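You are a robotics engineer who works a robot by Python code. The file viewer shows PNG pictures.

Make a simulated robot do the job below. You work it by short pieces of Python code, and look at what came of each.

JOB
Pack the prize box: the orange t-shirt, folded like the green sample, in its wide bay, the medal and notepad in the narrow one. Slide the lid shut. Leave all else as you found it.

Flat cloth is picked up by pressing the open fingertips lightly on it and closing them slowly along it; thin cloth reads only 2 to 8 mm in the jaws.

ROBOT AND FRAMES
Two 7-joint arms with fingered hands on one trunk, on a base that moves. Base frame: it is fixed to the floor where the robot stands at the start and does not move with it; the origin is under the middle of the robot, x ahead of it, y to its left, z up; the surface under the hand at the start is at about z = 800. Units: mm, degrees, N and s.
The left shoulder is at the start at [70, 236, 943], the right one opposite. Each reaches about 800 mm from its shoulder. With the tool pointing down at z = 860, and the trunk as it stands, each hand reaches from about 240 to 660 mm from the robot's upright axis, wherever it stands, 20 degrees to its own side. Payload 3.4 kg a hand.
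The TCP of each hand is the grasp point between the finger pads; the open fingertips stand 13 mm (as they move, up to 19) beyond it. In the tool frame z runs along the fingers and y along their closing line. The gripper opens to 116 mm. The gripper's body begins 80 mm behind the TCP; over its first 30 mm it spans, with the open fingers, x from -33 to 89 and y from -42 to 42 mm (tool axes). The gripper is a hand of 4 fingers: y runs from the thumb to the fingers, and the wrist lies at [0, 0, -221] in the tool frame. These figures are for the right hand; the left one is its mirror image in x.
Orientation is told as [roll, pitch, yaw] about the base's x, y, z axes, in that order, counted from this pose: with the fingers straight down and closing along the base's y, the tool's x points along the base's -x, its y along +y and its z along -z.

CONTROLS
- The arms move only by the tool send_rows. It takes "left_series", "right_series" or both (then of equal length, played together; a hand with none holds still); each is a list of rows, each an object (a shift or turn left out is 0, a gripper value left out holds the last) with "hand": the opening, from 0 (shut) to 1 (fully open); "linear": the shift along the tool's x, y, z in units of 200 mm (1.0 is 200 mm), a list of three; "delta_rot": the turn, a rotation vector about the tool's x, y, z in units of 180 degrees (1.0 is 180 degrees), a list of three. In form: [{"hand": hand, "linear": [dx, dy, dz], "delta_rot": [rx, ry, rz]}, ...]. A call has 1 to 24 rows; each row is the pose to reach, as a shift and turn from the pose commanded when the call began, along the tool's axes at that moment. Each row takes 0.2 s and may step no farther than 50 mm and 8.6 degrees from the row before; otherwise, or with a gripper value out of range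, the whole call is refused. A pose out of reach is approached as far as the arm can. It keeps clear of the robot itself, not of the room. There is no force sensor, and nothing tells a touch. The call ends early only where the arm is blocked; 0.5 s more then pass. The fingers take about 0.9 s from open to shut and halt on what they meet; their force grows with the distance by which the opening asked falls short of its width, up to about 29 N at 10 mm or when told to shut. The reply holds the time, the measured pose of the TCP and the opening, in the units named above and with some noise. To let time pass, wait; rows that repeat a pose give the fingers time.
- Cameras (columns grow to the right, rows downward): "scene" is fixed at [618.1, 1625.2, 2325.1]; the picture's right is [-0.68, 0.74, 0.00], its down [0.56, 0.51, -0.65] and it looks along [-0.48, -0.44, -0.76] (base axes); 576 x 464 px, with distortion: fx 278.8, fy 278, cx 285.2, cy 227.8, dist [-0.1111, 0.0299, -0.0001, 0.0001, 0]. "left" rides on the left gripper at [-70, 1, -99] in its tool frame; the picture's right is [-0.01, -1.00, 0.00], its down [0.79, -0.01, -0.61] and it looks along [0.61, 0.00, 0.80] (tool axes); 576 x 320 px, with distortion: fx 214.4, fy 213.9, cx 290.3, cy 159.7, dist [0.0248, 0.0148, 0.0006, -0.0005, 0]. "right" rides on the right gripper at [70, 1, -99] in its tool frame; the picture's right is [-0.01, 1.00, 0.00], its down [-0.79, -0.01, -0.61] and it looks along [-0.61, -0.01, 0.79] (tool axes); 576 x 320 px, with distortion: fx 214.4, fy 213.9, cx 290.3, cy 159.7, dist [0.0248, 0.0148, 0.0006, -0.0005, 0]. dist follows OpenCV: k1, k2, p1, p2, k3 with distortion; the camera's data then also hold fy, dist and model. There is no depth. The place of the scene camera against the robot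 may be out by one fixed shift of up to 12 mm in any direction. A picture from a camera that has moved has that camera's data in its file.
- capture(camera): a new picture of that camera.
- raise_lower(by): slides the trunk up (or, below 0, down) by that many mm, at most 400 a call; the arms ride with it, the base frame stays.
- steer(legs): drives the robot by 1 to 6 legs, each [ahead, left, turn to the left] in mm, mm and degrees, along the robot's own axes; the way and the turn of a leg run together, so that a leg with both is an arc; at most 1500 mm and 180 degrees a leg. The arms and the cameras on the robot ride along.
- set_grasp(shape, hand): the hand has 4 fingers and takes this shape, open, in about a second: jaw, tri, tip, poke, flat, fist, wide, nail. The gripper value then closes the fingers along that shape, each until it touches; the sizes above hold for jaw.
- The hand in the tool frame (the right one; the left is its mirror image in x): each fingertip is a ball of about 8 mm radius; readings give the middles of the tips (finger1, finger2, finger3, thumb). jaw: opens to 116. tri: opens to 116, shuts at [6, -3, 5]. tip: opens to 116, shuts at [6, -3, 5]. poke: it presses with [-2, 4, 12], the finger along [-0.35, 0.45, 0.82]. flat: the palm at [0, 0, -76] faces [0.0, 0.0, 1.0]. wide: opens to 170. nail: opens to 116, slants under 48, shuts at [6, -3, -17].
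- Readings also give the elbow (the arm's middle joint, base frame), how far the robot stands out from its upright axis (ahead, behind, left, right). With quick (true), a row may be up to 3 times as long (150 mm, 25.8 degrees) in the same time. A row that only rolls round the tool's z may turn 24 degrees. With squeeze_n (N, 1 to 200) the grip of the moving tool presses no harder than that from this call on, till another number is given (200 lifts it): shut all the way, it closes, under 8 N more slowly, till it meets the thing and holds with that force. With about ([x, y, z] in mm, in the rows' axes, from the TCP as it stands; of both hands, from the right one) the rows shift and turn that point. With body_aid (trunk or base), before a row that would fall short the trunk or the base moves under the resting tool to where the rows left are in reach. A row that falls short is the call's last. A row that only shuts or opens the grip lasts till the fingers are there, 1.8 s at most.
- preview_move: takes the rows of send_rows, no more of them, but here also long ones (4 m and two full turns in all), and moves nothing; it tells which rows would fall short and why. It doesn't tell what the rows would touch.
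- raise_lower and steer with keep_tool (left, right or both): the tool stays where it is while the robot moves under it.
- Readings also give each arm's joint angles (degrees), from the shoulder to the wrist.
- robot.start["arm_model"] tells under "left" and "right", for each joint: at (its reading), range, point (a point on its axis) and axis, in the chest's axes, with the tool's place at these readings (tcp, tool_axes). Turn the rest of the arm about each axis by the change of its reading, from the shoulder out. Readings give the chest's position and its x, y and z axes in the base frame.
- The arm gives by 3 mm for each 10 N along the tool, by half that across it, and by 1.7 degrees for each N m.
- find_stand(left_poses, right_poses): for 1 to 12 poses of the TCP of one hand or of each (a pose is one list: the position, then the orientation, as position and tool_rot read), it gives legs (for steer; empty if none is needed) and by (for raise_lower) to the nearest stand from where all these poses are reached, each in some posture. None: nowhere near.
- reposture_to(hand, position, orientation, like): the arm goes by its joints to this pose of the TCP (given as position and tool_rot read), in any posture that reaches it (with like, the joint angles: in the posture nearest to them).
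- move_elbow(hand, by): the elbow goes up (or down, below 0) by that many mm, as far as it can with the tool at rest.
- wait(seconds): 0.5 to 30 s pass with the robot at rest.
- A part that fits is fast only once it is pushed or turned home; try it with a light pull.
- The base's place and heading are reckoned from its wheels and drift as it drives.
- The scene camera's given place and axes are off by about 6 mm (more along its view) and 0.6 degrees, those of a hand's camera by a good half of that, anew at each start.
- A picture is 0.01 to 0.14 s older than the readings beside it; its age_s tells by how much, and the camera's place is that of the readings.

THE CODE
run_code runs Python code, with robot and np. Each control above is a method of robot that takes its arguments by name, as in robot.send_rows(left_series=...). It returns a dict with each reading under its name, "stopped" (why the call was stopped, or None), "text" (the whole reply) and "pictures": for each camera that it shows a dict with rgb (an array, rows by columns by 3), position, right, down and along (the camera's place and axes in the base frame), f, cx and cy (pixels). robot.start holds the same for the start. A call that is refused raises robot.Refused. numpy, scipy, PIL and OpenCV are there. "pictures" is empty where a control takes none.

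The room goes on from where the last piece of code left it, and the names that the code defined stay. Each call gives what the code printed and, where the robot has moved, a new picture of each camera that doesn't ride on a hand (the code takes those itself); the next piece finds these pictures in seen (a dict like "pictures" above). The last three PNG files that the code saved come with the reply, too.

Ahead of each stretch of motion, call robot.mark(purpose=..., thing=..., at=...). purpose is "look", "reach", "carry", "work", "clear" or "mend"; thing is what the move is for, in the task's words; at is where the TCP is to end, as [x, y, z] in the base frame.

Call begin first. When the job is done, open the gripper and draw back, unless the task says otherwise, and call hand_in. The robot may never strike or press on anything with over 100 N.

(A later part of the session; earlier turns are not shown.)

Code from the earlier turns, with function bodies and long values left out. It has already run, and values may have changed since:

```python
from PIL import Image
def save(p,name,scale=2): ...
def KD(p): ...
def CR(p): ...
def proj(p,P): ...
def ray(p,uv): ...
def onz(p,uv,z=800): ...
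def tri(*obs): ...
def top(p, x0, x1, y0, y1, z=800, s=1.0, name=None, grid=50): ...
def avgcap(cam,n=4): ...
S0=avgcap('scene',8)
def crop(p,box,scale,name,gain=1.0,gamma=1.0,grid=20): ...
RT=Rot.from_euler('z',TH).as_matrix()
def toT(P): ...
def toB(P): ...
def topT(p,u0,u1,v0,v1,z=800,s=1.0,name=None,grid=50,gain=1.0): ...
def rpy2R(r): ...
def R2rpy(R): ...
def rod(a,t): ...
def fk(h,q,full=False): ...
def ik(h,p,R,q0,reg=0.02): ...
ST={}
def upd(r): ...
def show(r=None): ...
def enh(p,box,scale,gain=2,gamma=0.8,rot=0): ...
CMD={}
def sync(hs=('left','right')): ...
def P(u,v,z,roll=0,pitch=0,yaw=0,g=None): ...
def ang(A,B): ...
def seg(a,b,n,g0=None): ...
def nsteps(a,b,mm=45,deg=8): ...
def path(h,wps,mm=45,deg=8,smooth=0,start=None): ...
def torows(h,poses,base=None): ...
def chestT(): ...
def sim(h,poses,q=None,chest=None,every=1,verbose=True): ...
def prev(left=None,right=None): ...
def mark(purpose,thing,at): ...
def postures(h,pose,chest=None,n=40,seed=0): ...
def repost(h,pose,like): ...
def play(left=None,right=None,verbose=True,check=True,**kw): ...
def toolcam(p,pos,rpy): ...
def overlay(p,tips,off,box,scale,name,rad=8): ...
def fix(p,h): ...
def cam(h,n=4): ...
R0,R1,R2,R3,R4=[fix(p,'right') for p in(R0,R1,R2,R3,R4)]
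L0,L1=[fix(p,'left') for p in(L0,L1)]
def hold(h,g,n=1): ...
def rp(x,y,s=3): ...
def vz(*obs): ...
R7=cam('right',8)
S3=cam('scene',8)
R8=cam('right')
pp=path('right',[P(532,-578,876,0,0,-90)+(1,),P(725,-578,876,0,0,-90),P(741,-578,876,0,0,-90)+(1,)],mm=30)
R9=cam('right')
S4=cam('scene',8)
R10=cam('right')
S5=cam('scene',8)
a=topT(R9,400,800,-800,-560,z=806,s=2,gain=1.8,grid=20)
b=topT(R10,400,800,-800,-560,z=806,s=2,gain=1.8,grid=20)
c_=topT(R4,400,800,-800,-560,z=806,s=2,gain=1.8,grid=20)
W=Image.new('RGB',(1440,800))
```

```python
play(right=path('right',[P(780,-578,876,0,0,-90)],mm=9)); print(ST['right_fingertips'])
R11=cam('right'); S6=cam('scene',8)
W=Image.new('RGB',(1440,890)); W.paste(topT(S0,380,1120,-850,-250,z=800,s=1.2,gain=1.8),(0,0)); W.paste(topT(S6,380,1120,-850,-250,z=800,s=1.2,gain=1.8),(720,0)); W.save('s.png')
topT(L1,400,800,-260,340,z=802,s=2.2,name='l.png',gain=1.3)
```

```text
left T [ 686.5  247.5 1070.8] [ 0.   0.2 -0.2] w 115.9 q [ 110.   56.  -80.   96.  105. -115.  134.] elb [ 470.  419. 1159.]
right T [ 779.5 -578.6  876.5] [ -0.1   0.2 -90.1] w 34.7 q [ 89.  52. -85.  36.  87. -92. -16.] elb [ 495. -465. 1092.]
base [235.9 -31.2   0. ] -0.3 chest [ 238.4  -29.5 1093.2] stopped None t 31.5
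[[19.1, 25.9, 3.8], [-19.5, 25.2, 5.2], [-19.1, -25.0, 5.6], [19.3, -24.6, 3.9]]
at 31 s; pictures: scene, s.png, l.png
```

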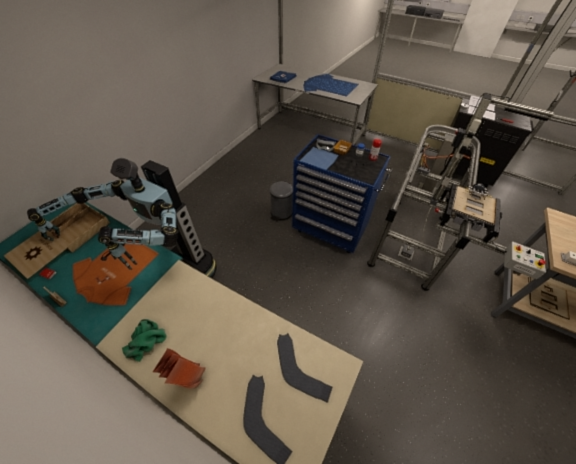

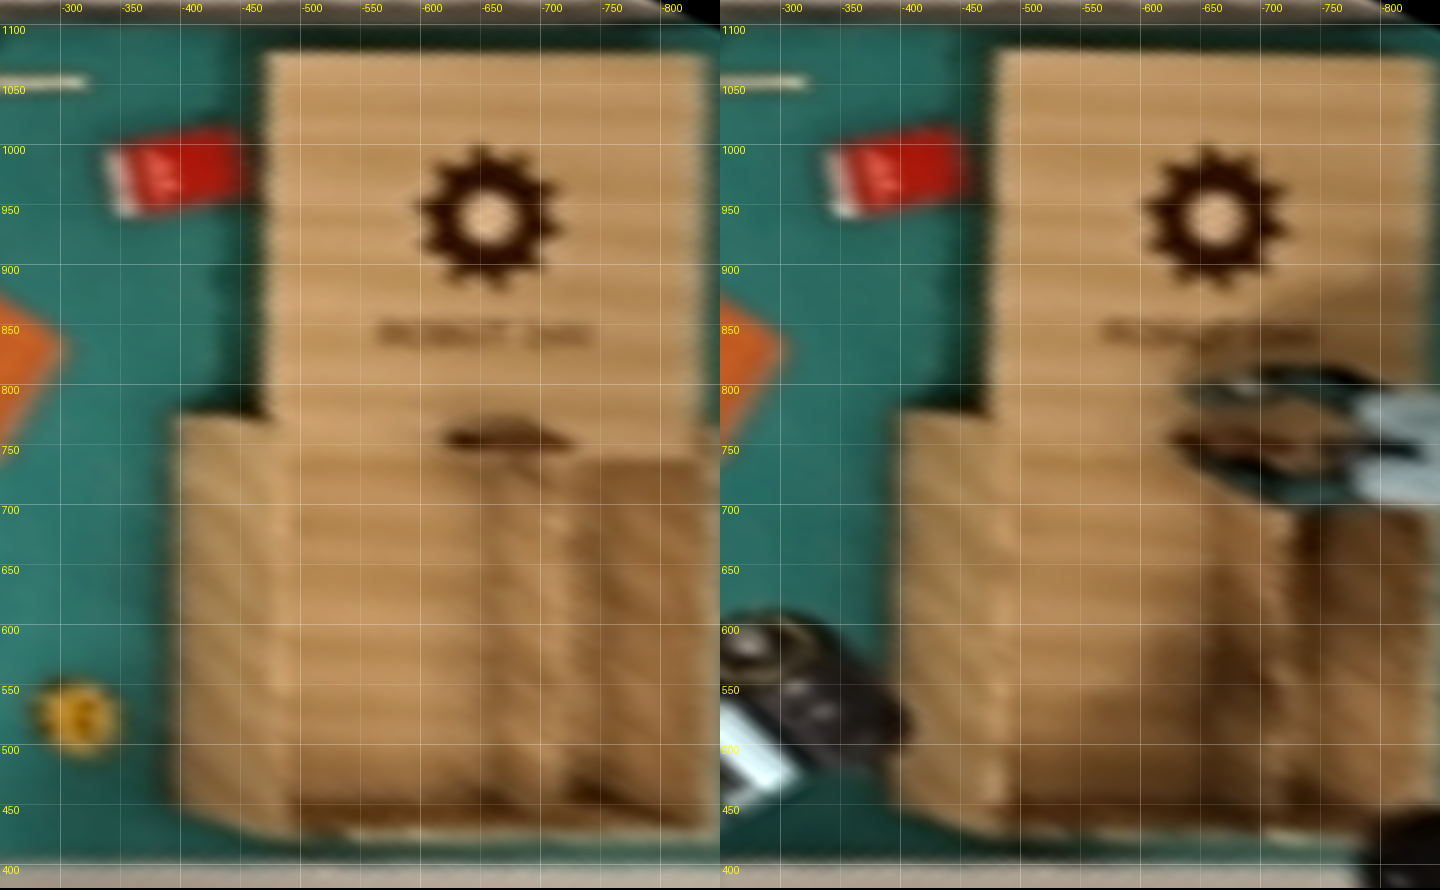

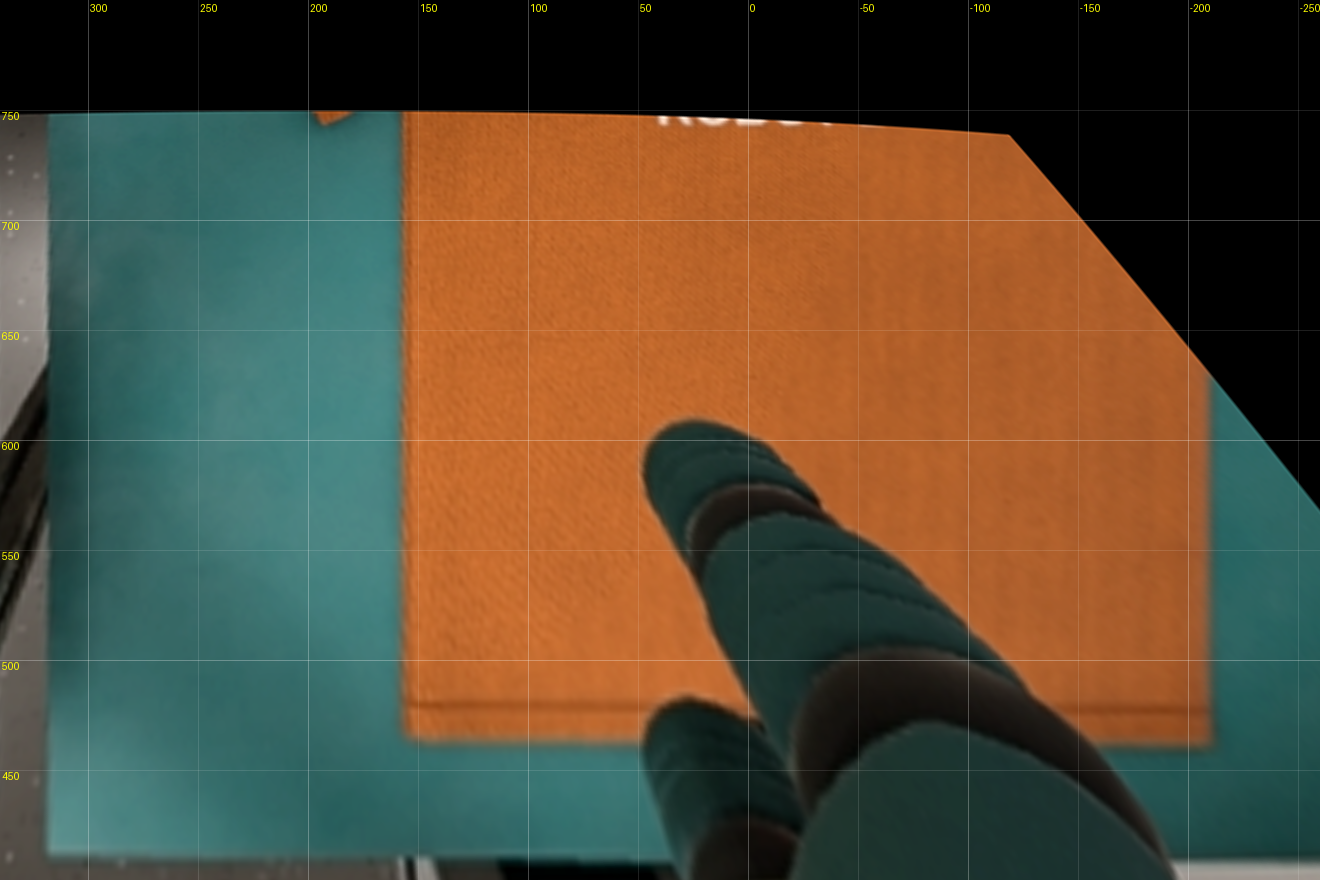

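```python
def PP(u,v,z,off,roll=0,pitch=0,yaw=0,g=None):
    R=rpy2R([roll,pitch,yaw]); return (np.array([u,v,z],float)-R@np.array(off,float),R,g)
def lfar(v,z,t=28,g=None,u=905,yaw=0): return PP(u,v,z,(19,0,4.5),0,-t,yaw,g)
def rnear(v,z,g=None,u=496): return PP(u,v,z,(0,0,4.5),0,0,0,g)
ppR=path('right',[P(772,-575,915,0,0,-90,0.34)+(2,),P(600,-150,925,0,0,-30,0.5),rnear(70,850,0.5)],mm=45,smooth=1)
ppL=seg(CMD['left'],lfar(70,850,28,0.5),len(ppR),1.0)
print(len(ppR))
qR,_=sim('right',ppR,every=6); qL,_=sim('left',ppL,every=6)
prev(ppL,ppR)
qR2,_=sim('right',[rnear(70,810),rnear(42,810),rnear(-30,900),rnear(-110,990)],q=qR)
qL2,_=sim('left',[lfar(70,810),lfar(42,810),lfar(-30,900,36),lfar(-110,990,45)],q=qL)
prev(ppL[3::4]+[lfar(70,810),lfar(42,810),lfar(-30,900,36),lfar(-110,990,45),lfar(60,815,28)],ppR[3::4]+[rnear(70,810),rnear(42,810),rnear(-30,900),rnear(-110,990),rnear(60,815)])
```

```text
19
right 0 [ 776. -576.  896.] [ 91.  53. -85.  38.  86. -94. -15.] 0.0 0.0 elb [ 491. -469. 1098.]
right 6 [ 694. -382.  920.] [ 92.  70. -84. 102.  92. -98.   4.] 0.0 0.0 elb [ 423. -515. 1099.]
right 12 [ 600. -150.  922.] [ 93.  45. -83. 125.  97. -96.  20.] 0.0 0.0 elb [ 517. -441. 1106.]
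right 18 [496.  70. 854.] [ 88.  -3. -92. 108.  87. -89.  21.] 0.0 0.0 elb [ 577. -224. 1081.]
left 0 [ 699.  239. 1060.] [ 109.   55.  -81.   95.  103. -112.  134.] 0.0 0.0 elb [ 476.  413. 1157.]
left 6 [772. 183. 994.] [102.  46. -85.  92.  91. -96. 136.] 0.0 0.0 elb [ 513.  381. 1140.]
left 12 [846. 126. 929.] [ 95.  34. -90.  81.  80. -81. 139.] 0.0 0.0 elb [ 549.  332. 1116.]
left 18 [920.  70. 863.] [ 88.  17. -94.  60.  70. -66. 139.] 0.0 0.0 elb [ 576.  257. 1083.]
every row is in reach
left fingertips at the last pose, as now bent (base frame): [[884.0, 341.0, 867.0], [851.0, 334.0, 850.0], [880.0, 205.0, 850.0], [913.0, 212.0, 867.0]]
right fingertips at the last pose, as now bent (base frame): [[444.0, 199.0, 850.0], [481.0, 209.0, 849.0], [492.0, 159.0, 849.0], [455.0, 151.0, 850.0]]
right 0 [496.  70. 814.] [ 84.  -3. -97. 107.  83. -85.  21.] 0.0 0.0 elb [ 575. -223. 1064.]
right 1 [496.  42. 814.] [ 85.   2. -97. 113.  82. -85.  21.] 0.0 0.0 elb [ 578. -250. 1065.]
right 2 [496. -30. 904.] [ 92.  18. -85. 128.  95. -93.  20.] 0.0 0.0 elb [ 574. -324. 1106.]
right 3 [ 496. -110.  994.] [  98.   35.  -69.  135.  113. -103.   14.] 0.0 0.0 elb [ 541. -401. 1138.]
left 0 [920.  70. 823.] [ 84.  16. -95.  58.  68. -62. 140.] 0.0 0.0 elb [ 576.  252. 1064.]
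left 1 [920.  42. 823.] [ 84.  11. -95.  54.  68. -62. 140.] 0.0 0.0 elb [ 579.  228. 1063.]
left 2 [918. -30. 915.] [ 92.   4. -94.  56.  64. -67. 149.] 0.0 0.0 elb [ 581.  194. 1103.]
left 3 [ 915. -110. 1007.] [100. -11. -93.  44.  62. -70. 152.] 0.0 0.0 elb [ 565.  124. 1138.]
every row is in reach
left fingertips at the last pose, as now bent (base frame): [[886.0, 331.0, 832.0], [853.0, 324.0, 815.0], [883.0, 195.0, 815.0], [915.0, 203.0, 832.0]]
right fingertips at the last pose, as now bent (base frame): [[446.0, 190.0, 815.0], [483.0, 199.0, 814.0], [494.0, 149.0, 814.0], [457.0, 141.0, 815.0]]
at 31 s; pictures: scene
```

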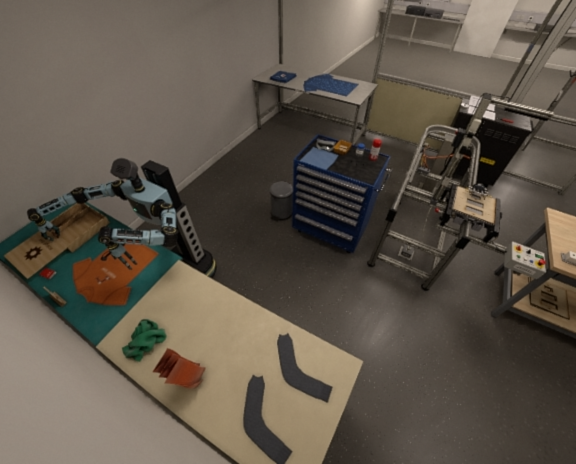

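```python
mark('reach','orange t-shirt',(496,70,813))
ppR=path('right',[P(772,-575,915,0,0,-90,0.34)+(2,),P(600,-150,925,0,0,-30,0.5),rnear(70,830,0.5)],mm=45,smooth=1)
ppL=seg(CMD['left'],lfar(70,830,28,0.5),len(ppR),1.0)
play(ppL,ppR,squeeze_n=200)
print(ST['left_fingertips'],ST['right_fingertips'])
def both(n=4,g=1.3):
    global LL,RR
    LL=cam('left',n); RR=cam('right',n)
    W=Image.new('RGB',(1152,1280)); W.paste(enh(LL,(0,0,576,320),2,g,0.8,180),(0,0)); W.paste(enh(RR,(0,0,576,320),2,g,0.8,180),(0,640)); W.save('hands.png')
both()
W=Image.new('RGB',(1200,600)); W.paste(topT(LL,800,1000,-30,170,z=802,s=3,gain=1.4,grid=20),(0,0)); W.paste(topT(RR,420,620,-30,170,z=802,s=3,gain=1.4,grid=20),(600,0)); W.save('t.png')
```

```text
left T [918.8  68.8 843. ] [  0. -28.  -0.] w 57.1 q [ 88.  17. -97.  61.  70. -63. 141.] elb [ 576.  258. 1080.]
right T [496.2  70.1 834. ] [ 0.  -0.3 -0. ] w 57.4 q [ 87.  -3. -95. 108.  85. -87.  22.] elb [ 577. -222. 1075.]
base [235.9 -31.2   0. ] -0.3 chest [ 239.2  -28.2 1092.7] stopped None t 36.6
[[-19.2, 36.6, 4.4], [19.9, 37.2, 6.0], [18.9, -36.6, 4.9], [-18.4, -36.7, 5.2]] [[18.7, 35.9, 4.4], [-19.2, 36.5, 4.7], [-19.3, -36.8, 4.7], [18.9, -37.3, 3.6]]
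at 37 s; pictures: scene, hands.png, t.png
```

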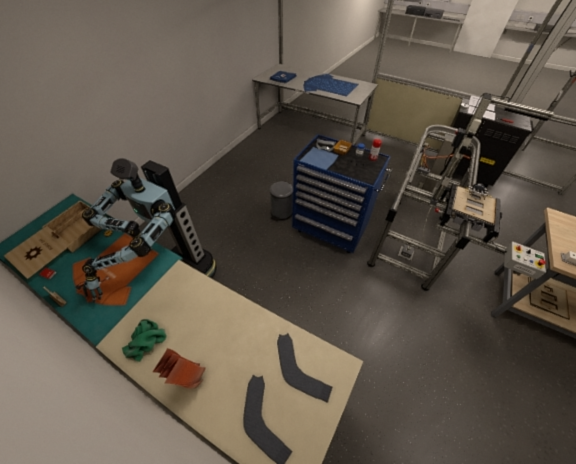

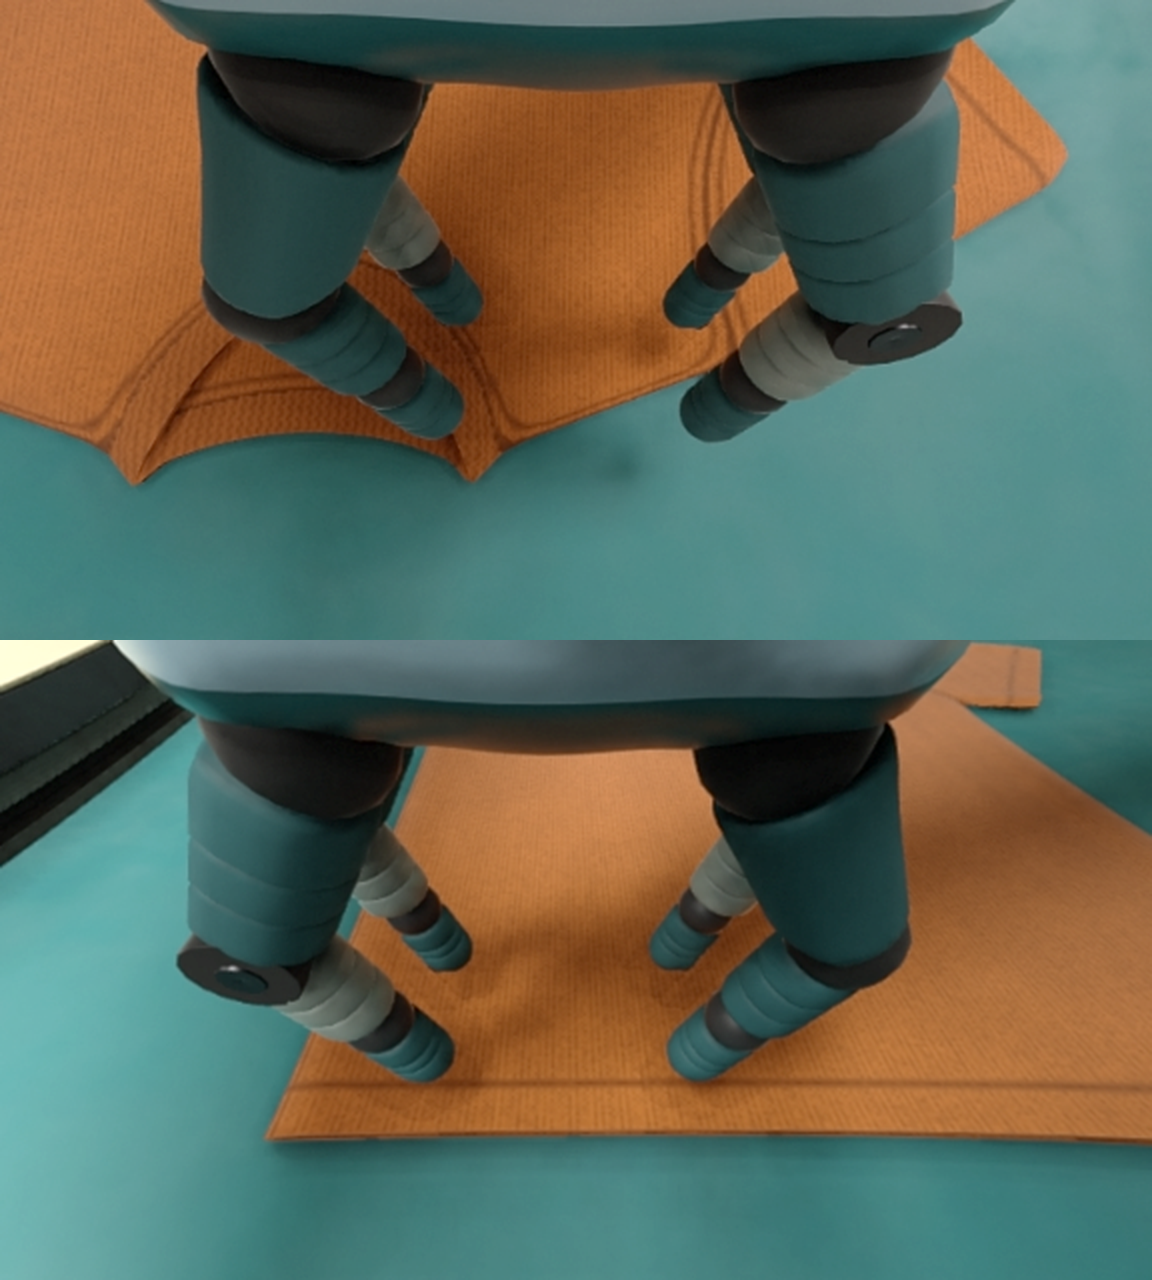

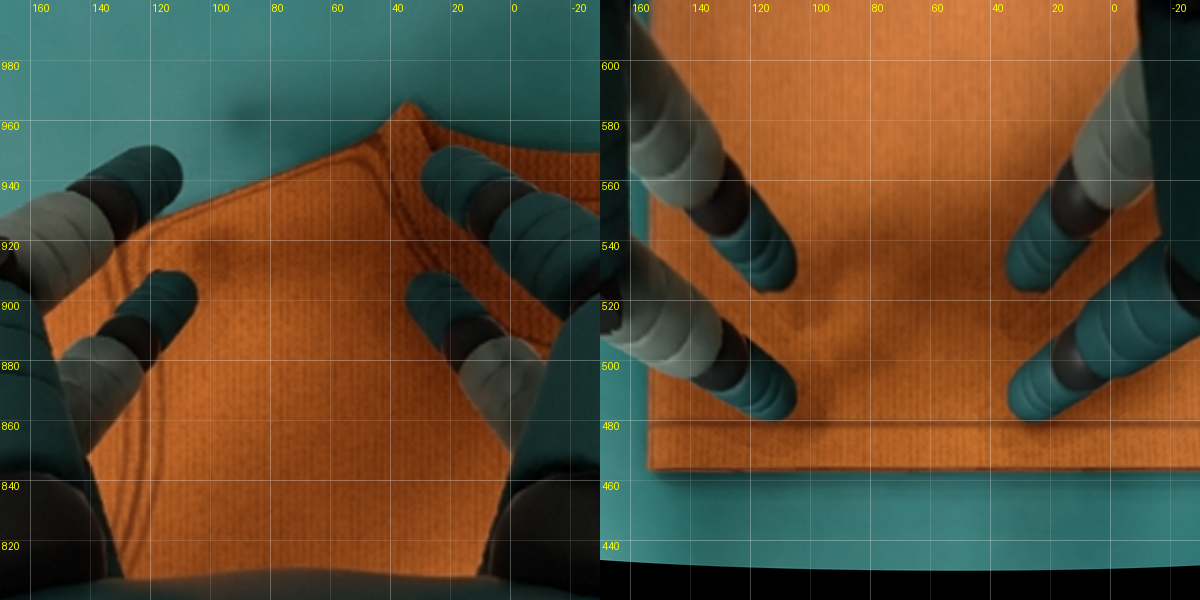

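```python
def tips(h):
    R=RT.T@rpy2R(ST[h+'_tool_rot']); return (toT(ST[h+'_position'])+np.array(ST[h+'_fingertips'])@R.T).round(1)
def dev():
    for h in('left','right'): print(h,'dev',(toT(ST[h+'_position'])-CMD[h][0]).round(1),'w',ST[h+'_gripper_width'],'tips',tips(h).tolist())
play([lfar(71,z,u=u) for z,u in((820,909),(813,911),(809.5,911),(807.5,911))],[rnear(70,z) for z in(820,813,809.5,807.5)])
dev()
```

```text
left T [924.5  70.  822.5] [  0. -28.  -0.] w 57.1 q [ 86.  15. -97.  57.  70. -61. 139.] elb [ 577.  249. 1068.]
right T [496.1  70.3 814.4] [ 0.  -0.3 -0. ] w 57.7 q [ 85.  -3. -97. 108.  83. -85.  21.] elb [ 576. -222. 1066.]
base [235.9 -31.2   0. ] -0.3 chest [ 238.2  -28.6 1093. ] stopped None t 37.6
left dev [-1.2 -1.   2.1] w 57.1 tips [[943.5, 106.6, 827.6], [909.7, 107.2, 807.9], [910.1, 33.4, 809.3], [943.1, 33.3, 826.5]]
right dev [0.1 0.3 2.4] w 57.7 tips [[477.4, 106.2, 809.9], [515.3, 106.8, 809.8], [515.5, 33.1, 810.8], [477.2, 33.0, 810.7]]
at 38 s; pictures: scene
```

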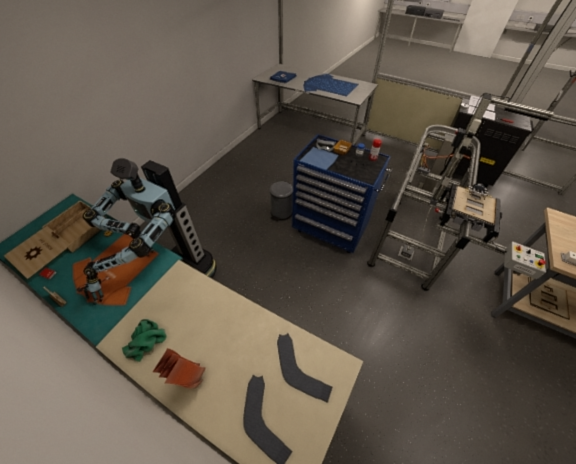

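```python
mark('work','orange t-shirt',(496,42,812))
gs=np.linspace(0.5,0,11)[1:]
play([lfar(71-(0.5-g)*56,807.8,28,g,u=911) for g in gs]+[lfar(43,807.8,28,0,u=911)],[rnear(70-(0.5-g)*56,807.8,g) for g in gs]+[rnear(42,807.8,0)])
dev(); both()
```

```text
left T [924.1  41.7 824. ] [  0.1 -27.9  -0.1] w 0.0 q [ 85.  10. -96.  52.  69. -62. 140.] elb [ 580.  224. 1066.]
right T [496.   42.8 813.3] [ 0.  -0.2 -0. ] w 15.7 q [ 85.   2. -98. 114.  82. -85.  22.] elb [ 578. -248. 1066.]
base [235.9 -31.2   0. ] -0.3 chest [ 237.6  -28.5 1092.8] stopped None t 40.4
left dev [-1.5 -1.3  3.3] w 0.0 tips [[943.9, 48.5, 826.9], [910.2, 53.9, 809.5], [910.5, 35.1, 810.1], [944.9, 36.2, 826.0]]
right dev [-0.   0.8  1. ] w 15.7 tips [[477.1, 49.7, 812.0], [515.4, 52.1, 811.8], [514.3, 34.8, 812.1], [478.5, 32.9, 811.6]]
at 41 s; pictures: scene, hands.png
```

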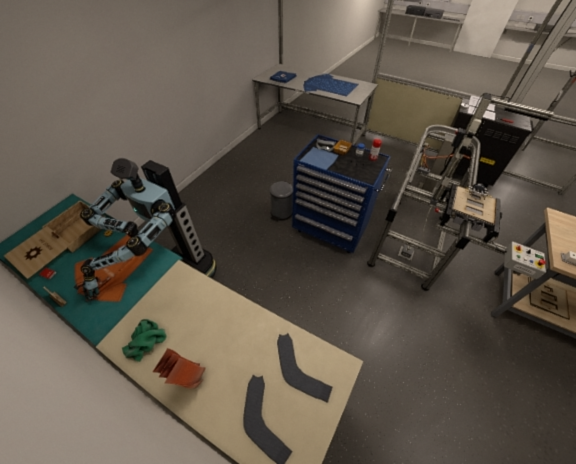

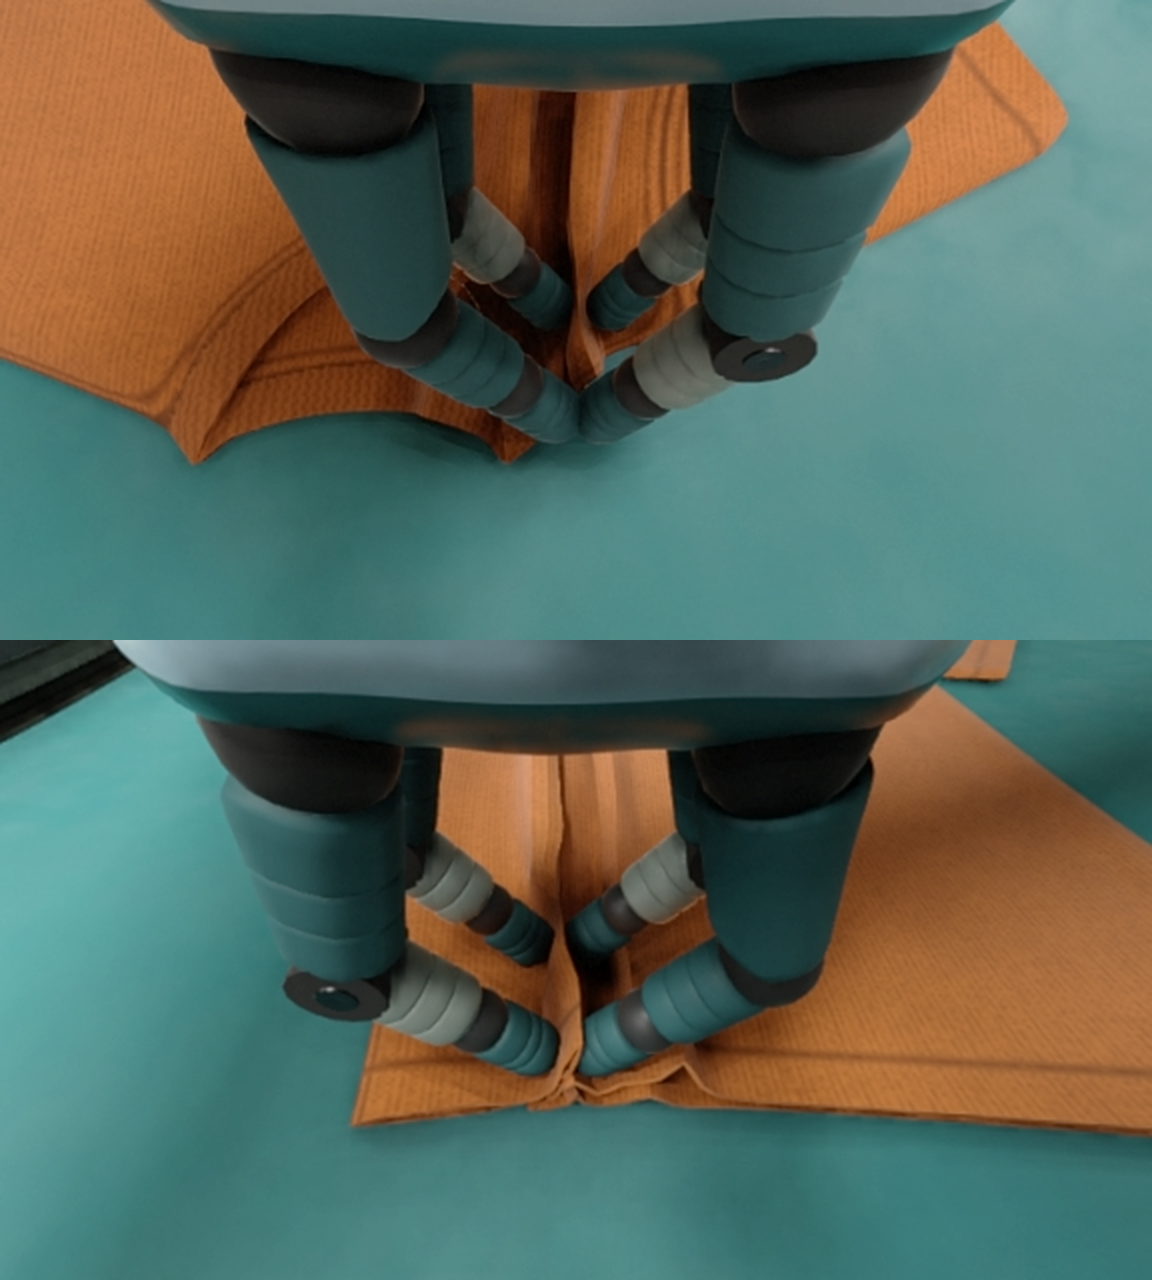

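```python
hs=[6,16,30,46,62,75]
def liftL(h): return lfar(43-0.75*max(h-6,0),808+h,28+17*h/185,0,u=911)
def liftR(h): return rnear(42-0.75*max(h-6,0),808+h,0)
play([liftL(h) for h in hs],[liftR(h) for h in hs])
dev(); both()
enh(RR,(150,20,430,200),5,1.6,0.8,180).save('t.png')
```

```text
left T [922.7 -10.3 897.7] [ -0.  -34.5  -0. ] w 0.0 q [ 92.   6. -96.  57.  66. -66. 148.] elb [ 581.  208. 1101.]
right T [496.3  -9.8 887.2] [-0.1 -0.1  0. ] w 15.4 q [ 92.  14. -88. 125.  92. -91.  22.] elb [ 577. -302. 1104.]
base [235.9 -31.2   0. ] -0.3 chest [ 239.3  -29.  1095. ] stopped None t 44.8
left dev [-1.3 -1.6  0.1] w 0.0 tips [[942.2, -3.7, 903.9], [910.3, -0.9, 883.1], [909.7, -16.5, 883.1], [941.5, -12.4, 904.3]]
right dev [ 0.3 -0.  -0.3] w 15.4 tips [[477.5, -2.9, 886.0], [515.8, -0.5, 885.6], [514.7, -17.8, 885.9], [478.9, -19.7, 885.6]]
at 45 s; pictures: scene, hands.png, t.png
```

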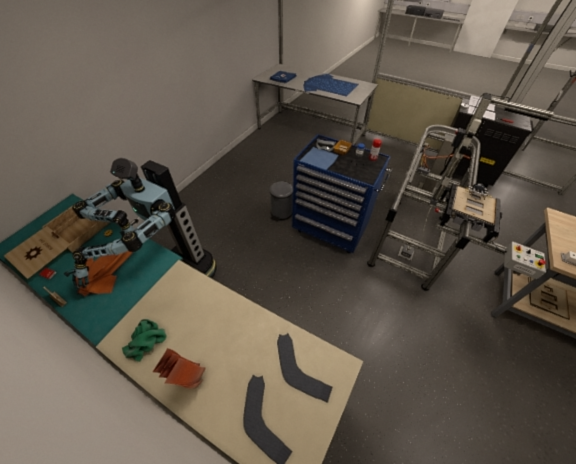

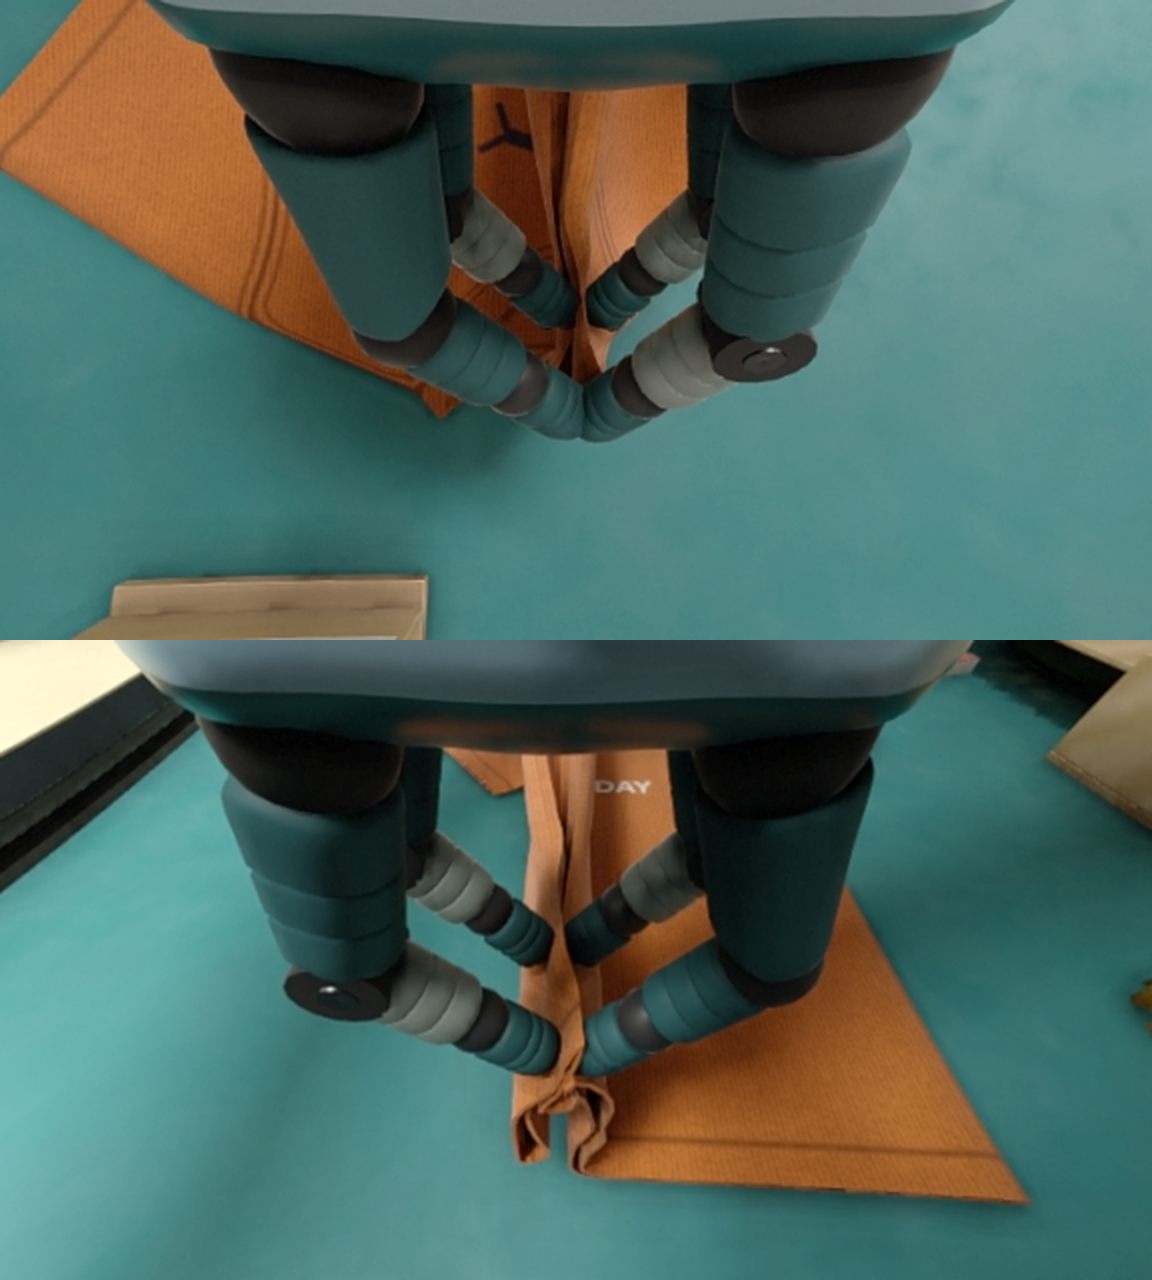

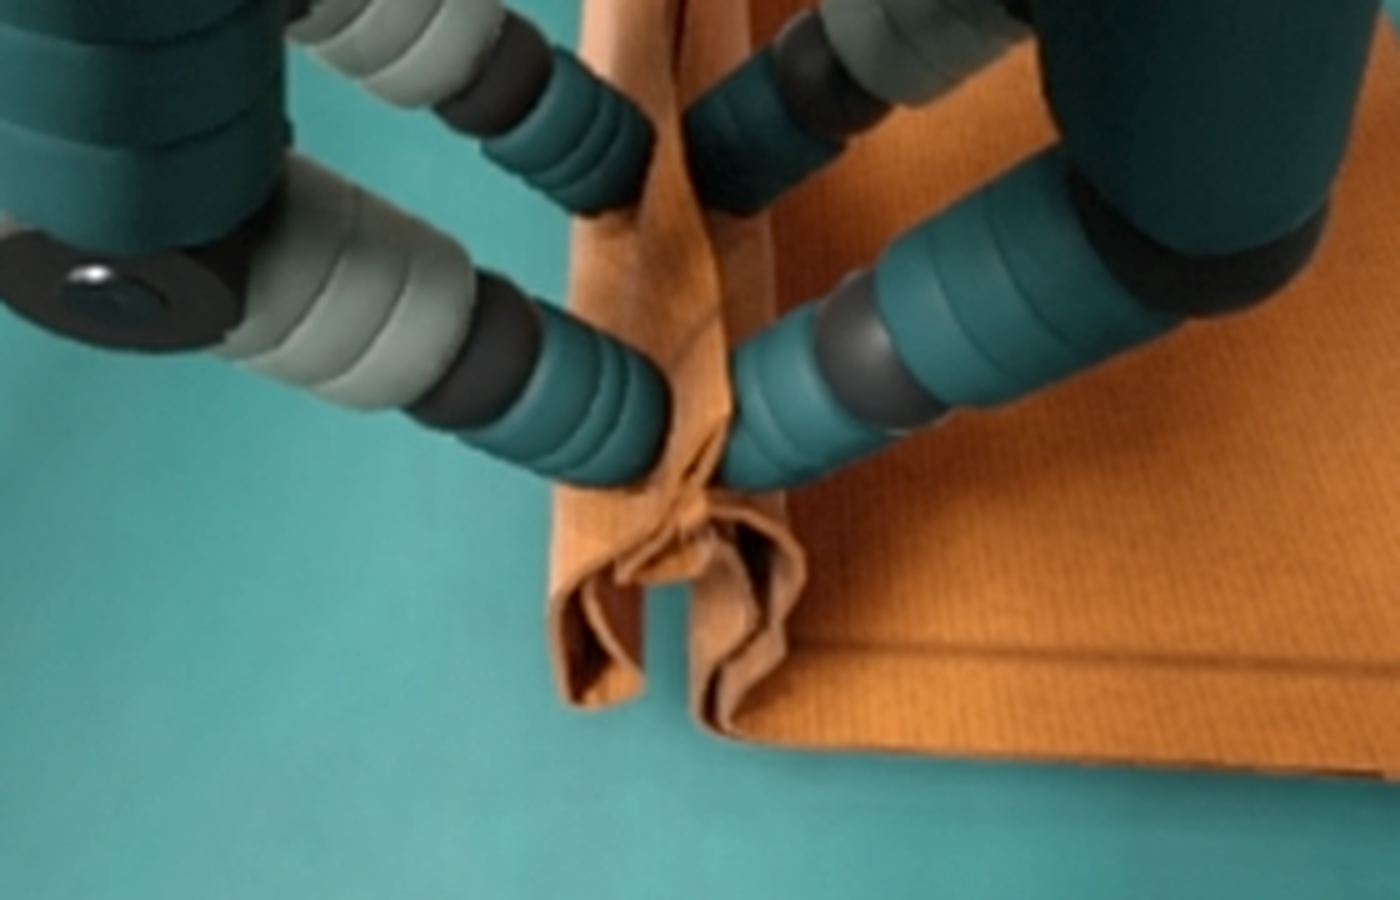

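```python
hs=[88,106,126,146,164,178,185]
play([liftL(h) for h in hs],[liftR(h) for h in hs])
dev(); both(); SS=cam('scene',8)
enh(SS,(40,200,180,330),8,1.8).save('s.png')
```

```text
left T [ 920.1  -92.1 1009.5] [  0.2 -45.   -0.1] w 0.0 q [102.  -7. -95.  49.  64. -69. 153.] elb [ 569.  145. 1145.]
right T [496.2 -92.4 997.3] [-0.  -0.1 -0. ] w 15.4 q [ 100.   30.  -70.  133.  114. -102.   16.] elb [ 549. -381. 1144.]
base [235.9 -31.2   0. ] -0.3 chest [ 239.1  -29.7 1091.9] stopped None t 49.9
left dev [-1.2 -0.9 -0.1] w 0.0 tips [[938.1, -85.5, 1019.2], [910.5, -82.7, 992.9], [909.9, -98.3, 992.7], [937.4, -94.2, 1019.5]]
right dev [ 0.2 -0.2 -0.2] w 15.4 tips [[477.3, -85.5, 996.1], [515.6, -83.1, 995.7], [514.5, -100.4, 996.0], [478.7, -102.3, 995.7]]
at 51 s; pictures: scene, hands.png, s.png
```

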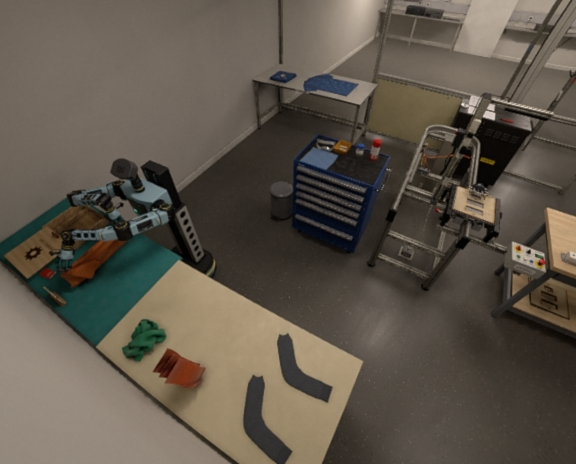

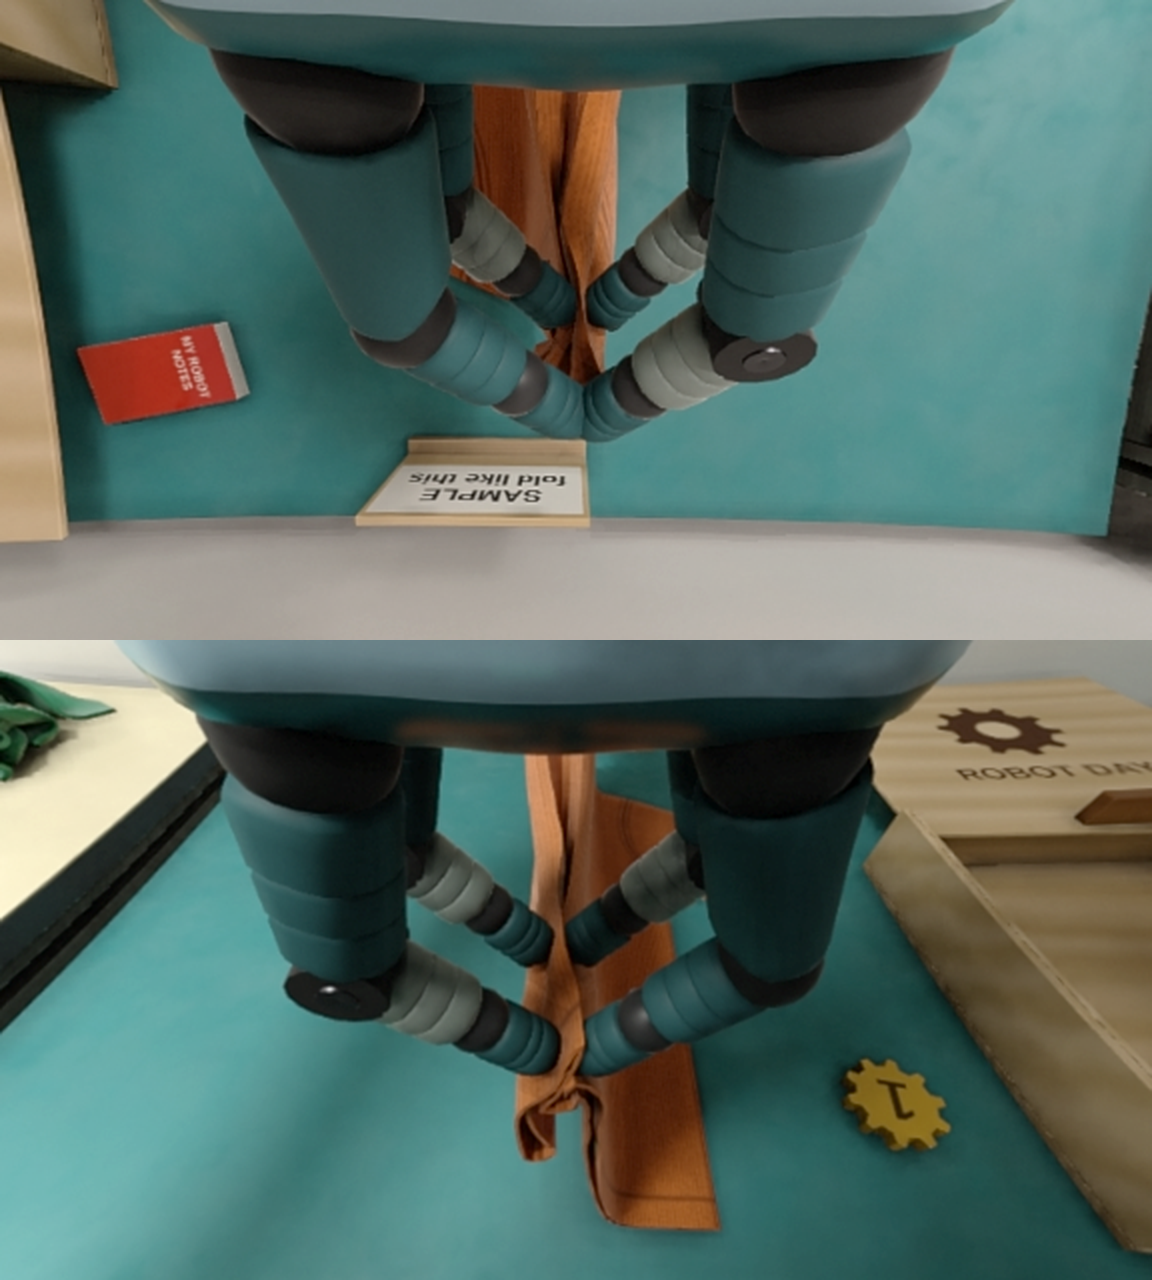

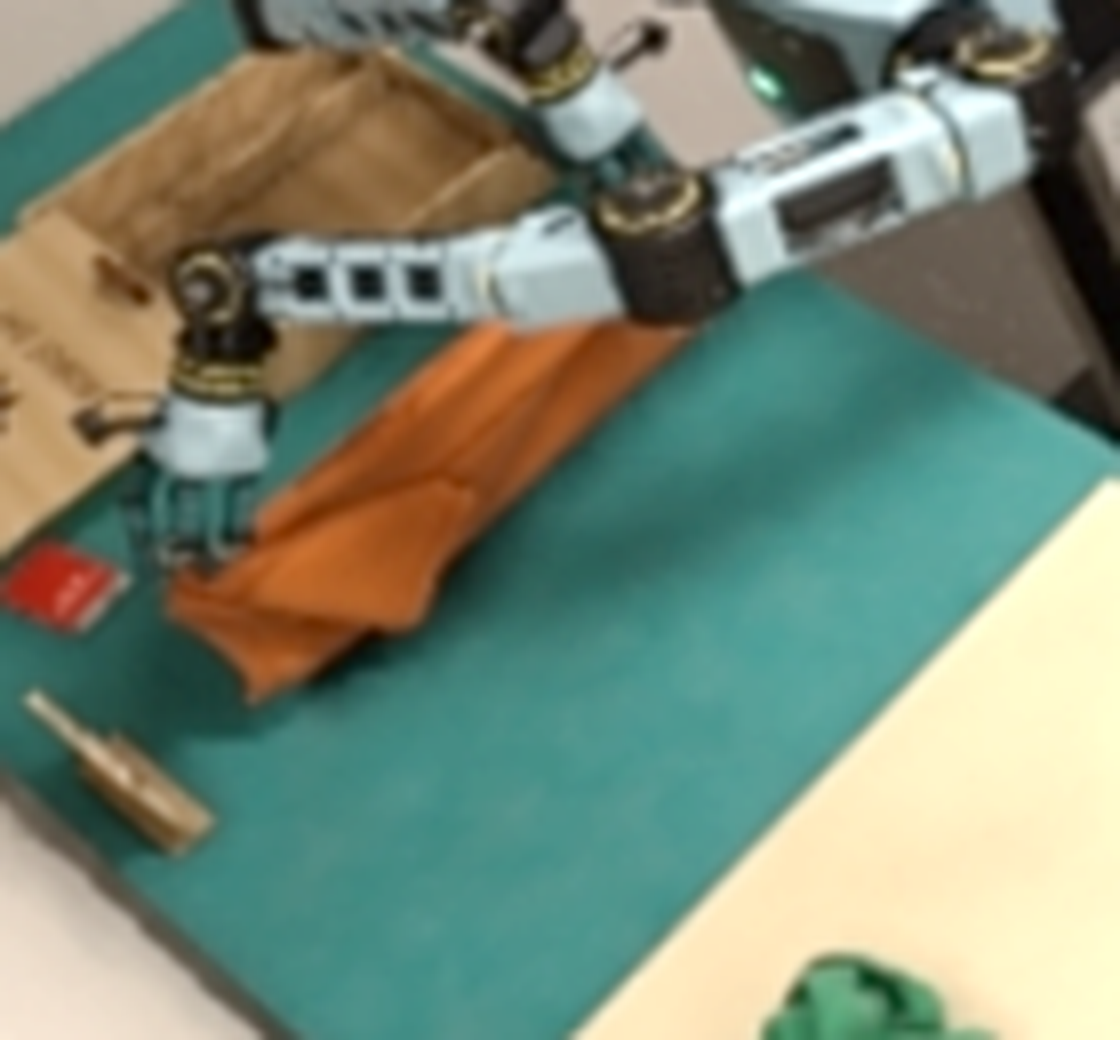

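```python
Lnote,Rmed=LL,RR
def onv(p,uv,v):
    d=toT(ray(p,uv)); o=toT(p['position']); return (o+d*((v-o[1])/d[:,1])[:,None]).round()
for v in(-70,-85): print(v,onv(SS,[(40+410/8-.5,200+630/8-.5),(40+472/8-.5,200+490/8-.5)],v))
print('hem right corner',toT(onz(RR,rp(719,1229-640,2),802)))
print('flap edge',onv(RR,rp(540,1160-640,2),-80))
topT(RR,420,1000,-420,60,z=802,s=2,gain=1.4,grid=50,name='t.png')
```

```text
-70 [[840. -70. 816.]
 [735. -70. 884.]]
-85 [[839. -85. 801.]
 [733. -85. 870.]]
hem right corner [[ 455.81701423 -181.8521339   802.        ]]
flap edge [[482. -80. 849.]]
at 51 s; pictures: t.png
```

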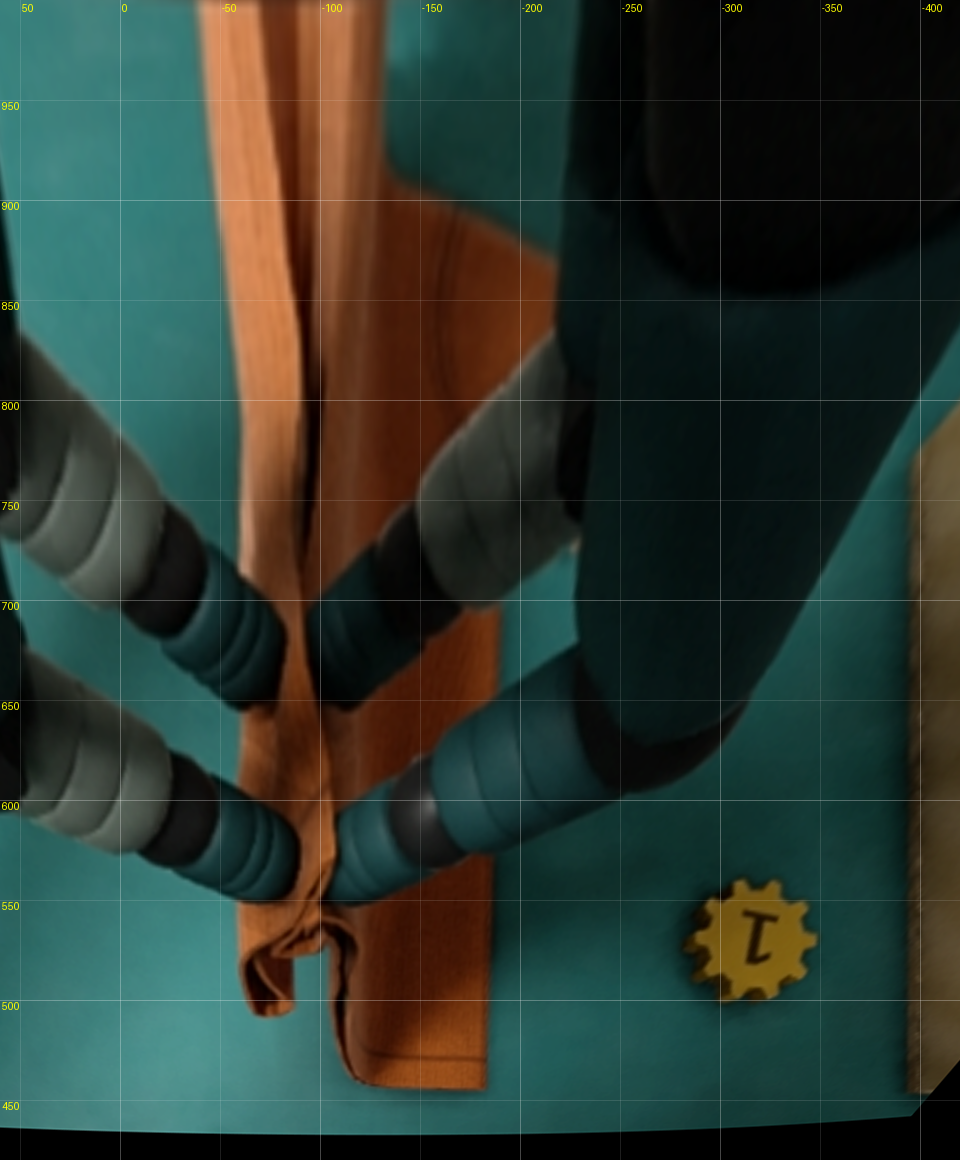

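```python
mark('work','orange t-shirt',(496,92,820))
vh=[(-88,178),(-77,163),(-60,145),(-40,125),(-20,105),(0,85),(19,66),(37,49),(53,35),(67,23),(79,14),(88,9),(92,8)]
play([lfar(v+1,808+h,28+17*h/185,0,u=911) for v,h in vh],[rnear(v,808+h,0) for v,h in vh])
dev(); both(); SS=cam('scene',8)
enh(SS,(40,200,180,330),8,1.8).save('s.png')
```

```text
left T [923.9  92.6 829.3] [ -0.  -28.7  -0.1] w 0.0 q [ 87.  20. -98.  62.  70. -60. 139.] elb [ 573.  272. 1074.]
right T [496.5  92.6 819.9] [-0.1 -0.1  0. ] w 15.4 q [ 86.  -8. -96. 102.  84. -85.  20.] elb [ 572. -201. 1071.]
base [235.9 -31.2   0. ] -0.3 chest [ 239.1  -28.2 1092.8] stopped None t 54.6
left dev [-1.6 -0.4  0.2] w 0.0 tips [[943.9, 99.1, 833.5], [910.1, 102.0, 816.0], [909.5, 86.4, 816.1], [943.3, 90.4, 834.0]]
right dev [ 0.5  0.6 -0.6] w 15.4 tips [[477.6, 99.5, 818.7], [515.9, 101.9, 818.3], [514.8, 84.6, 818.6], [479.0, 82.7, 818.3]]
at 56 s; pictures: scene, hands.png, s.png
```

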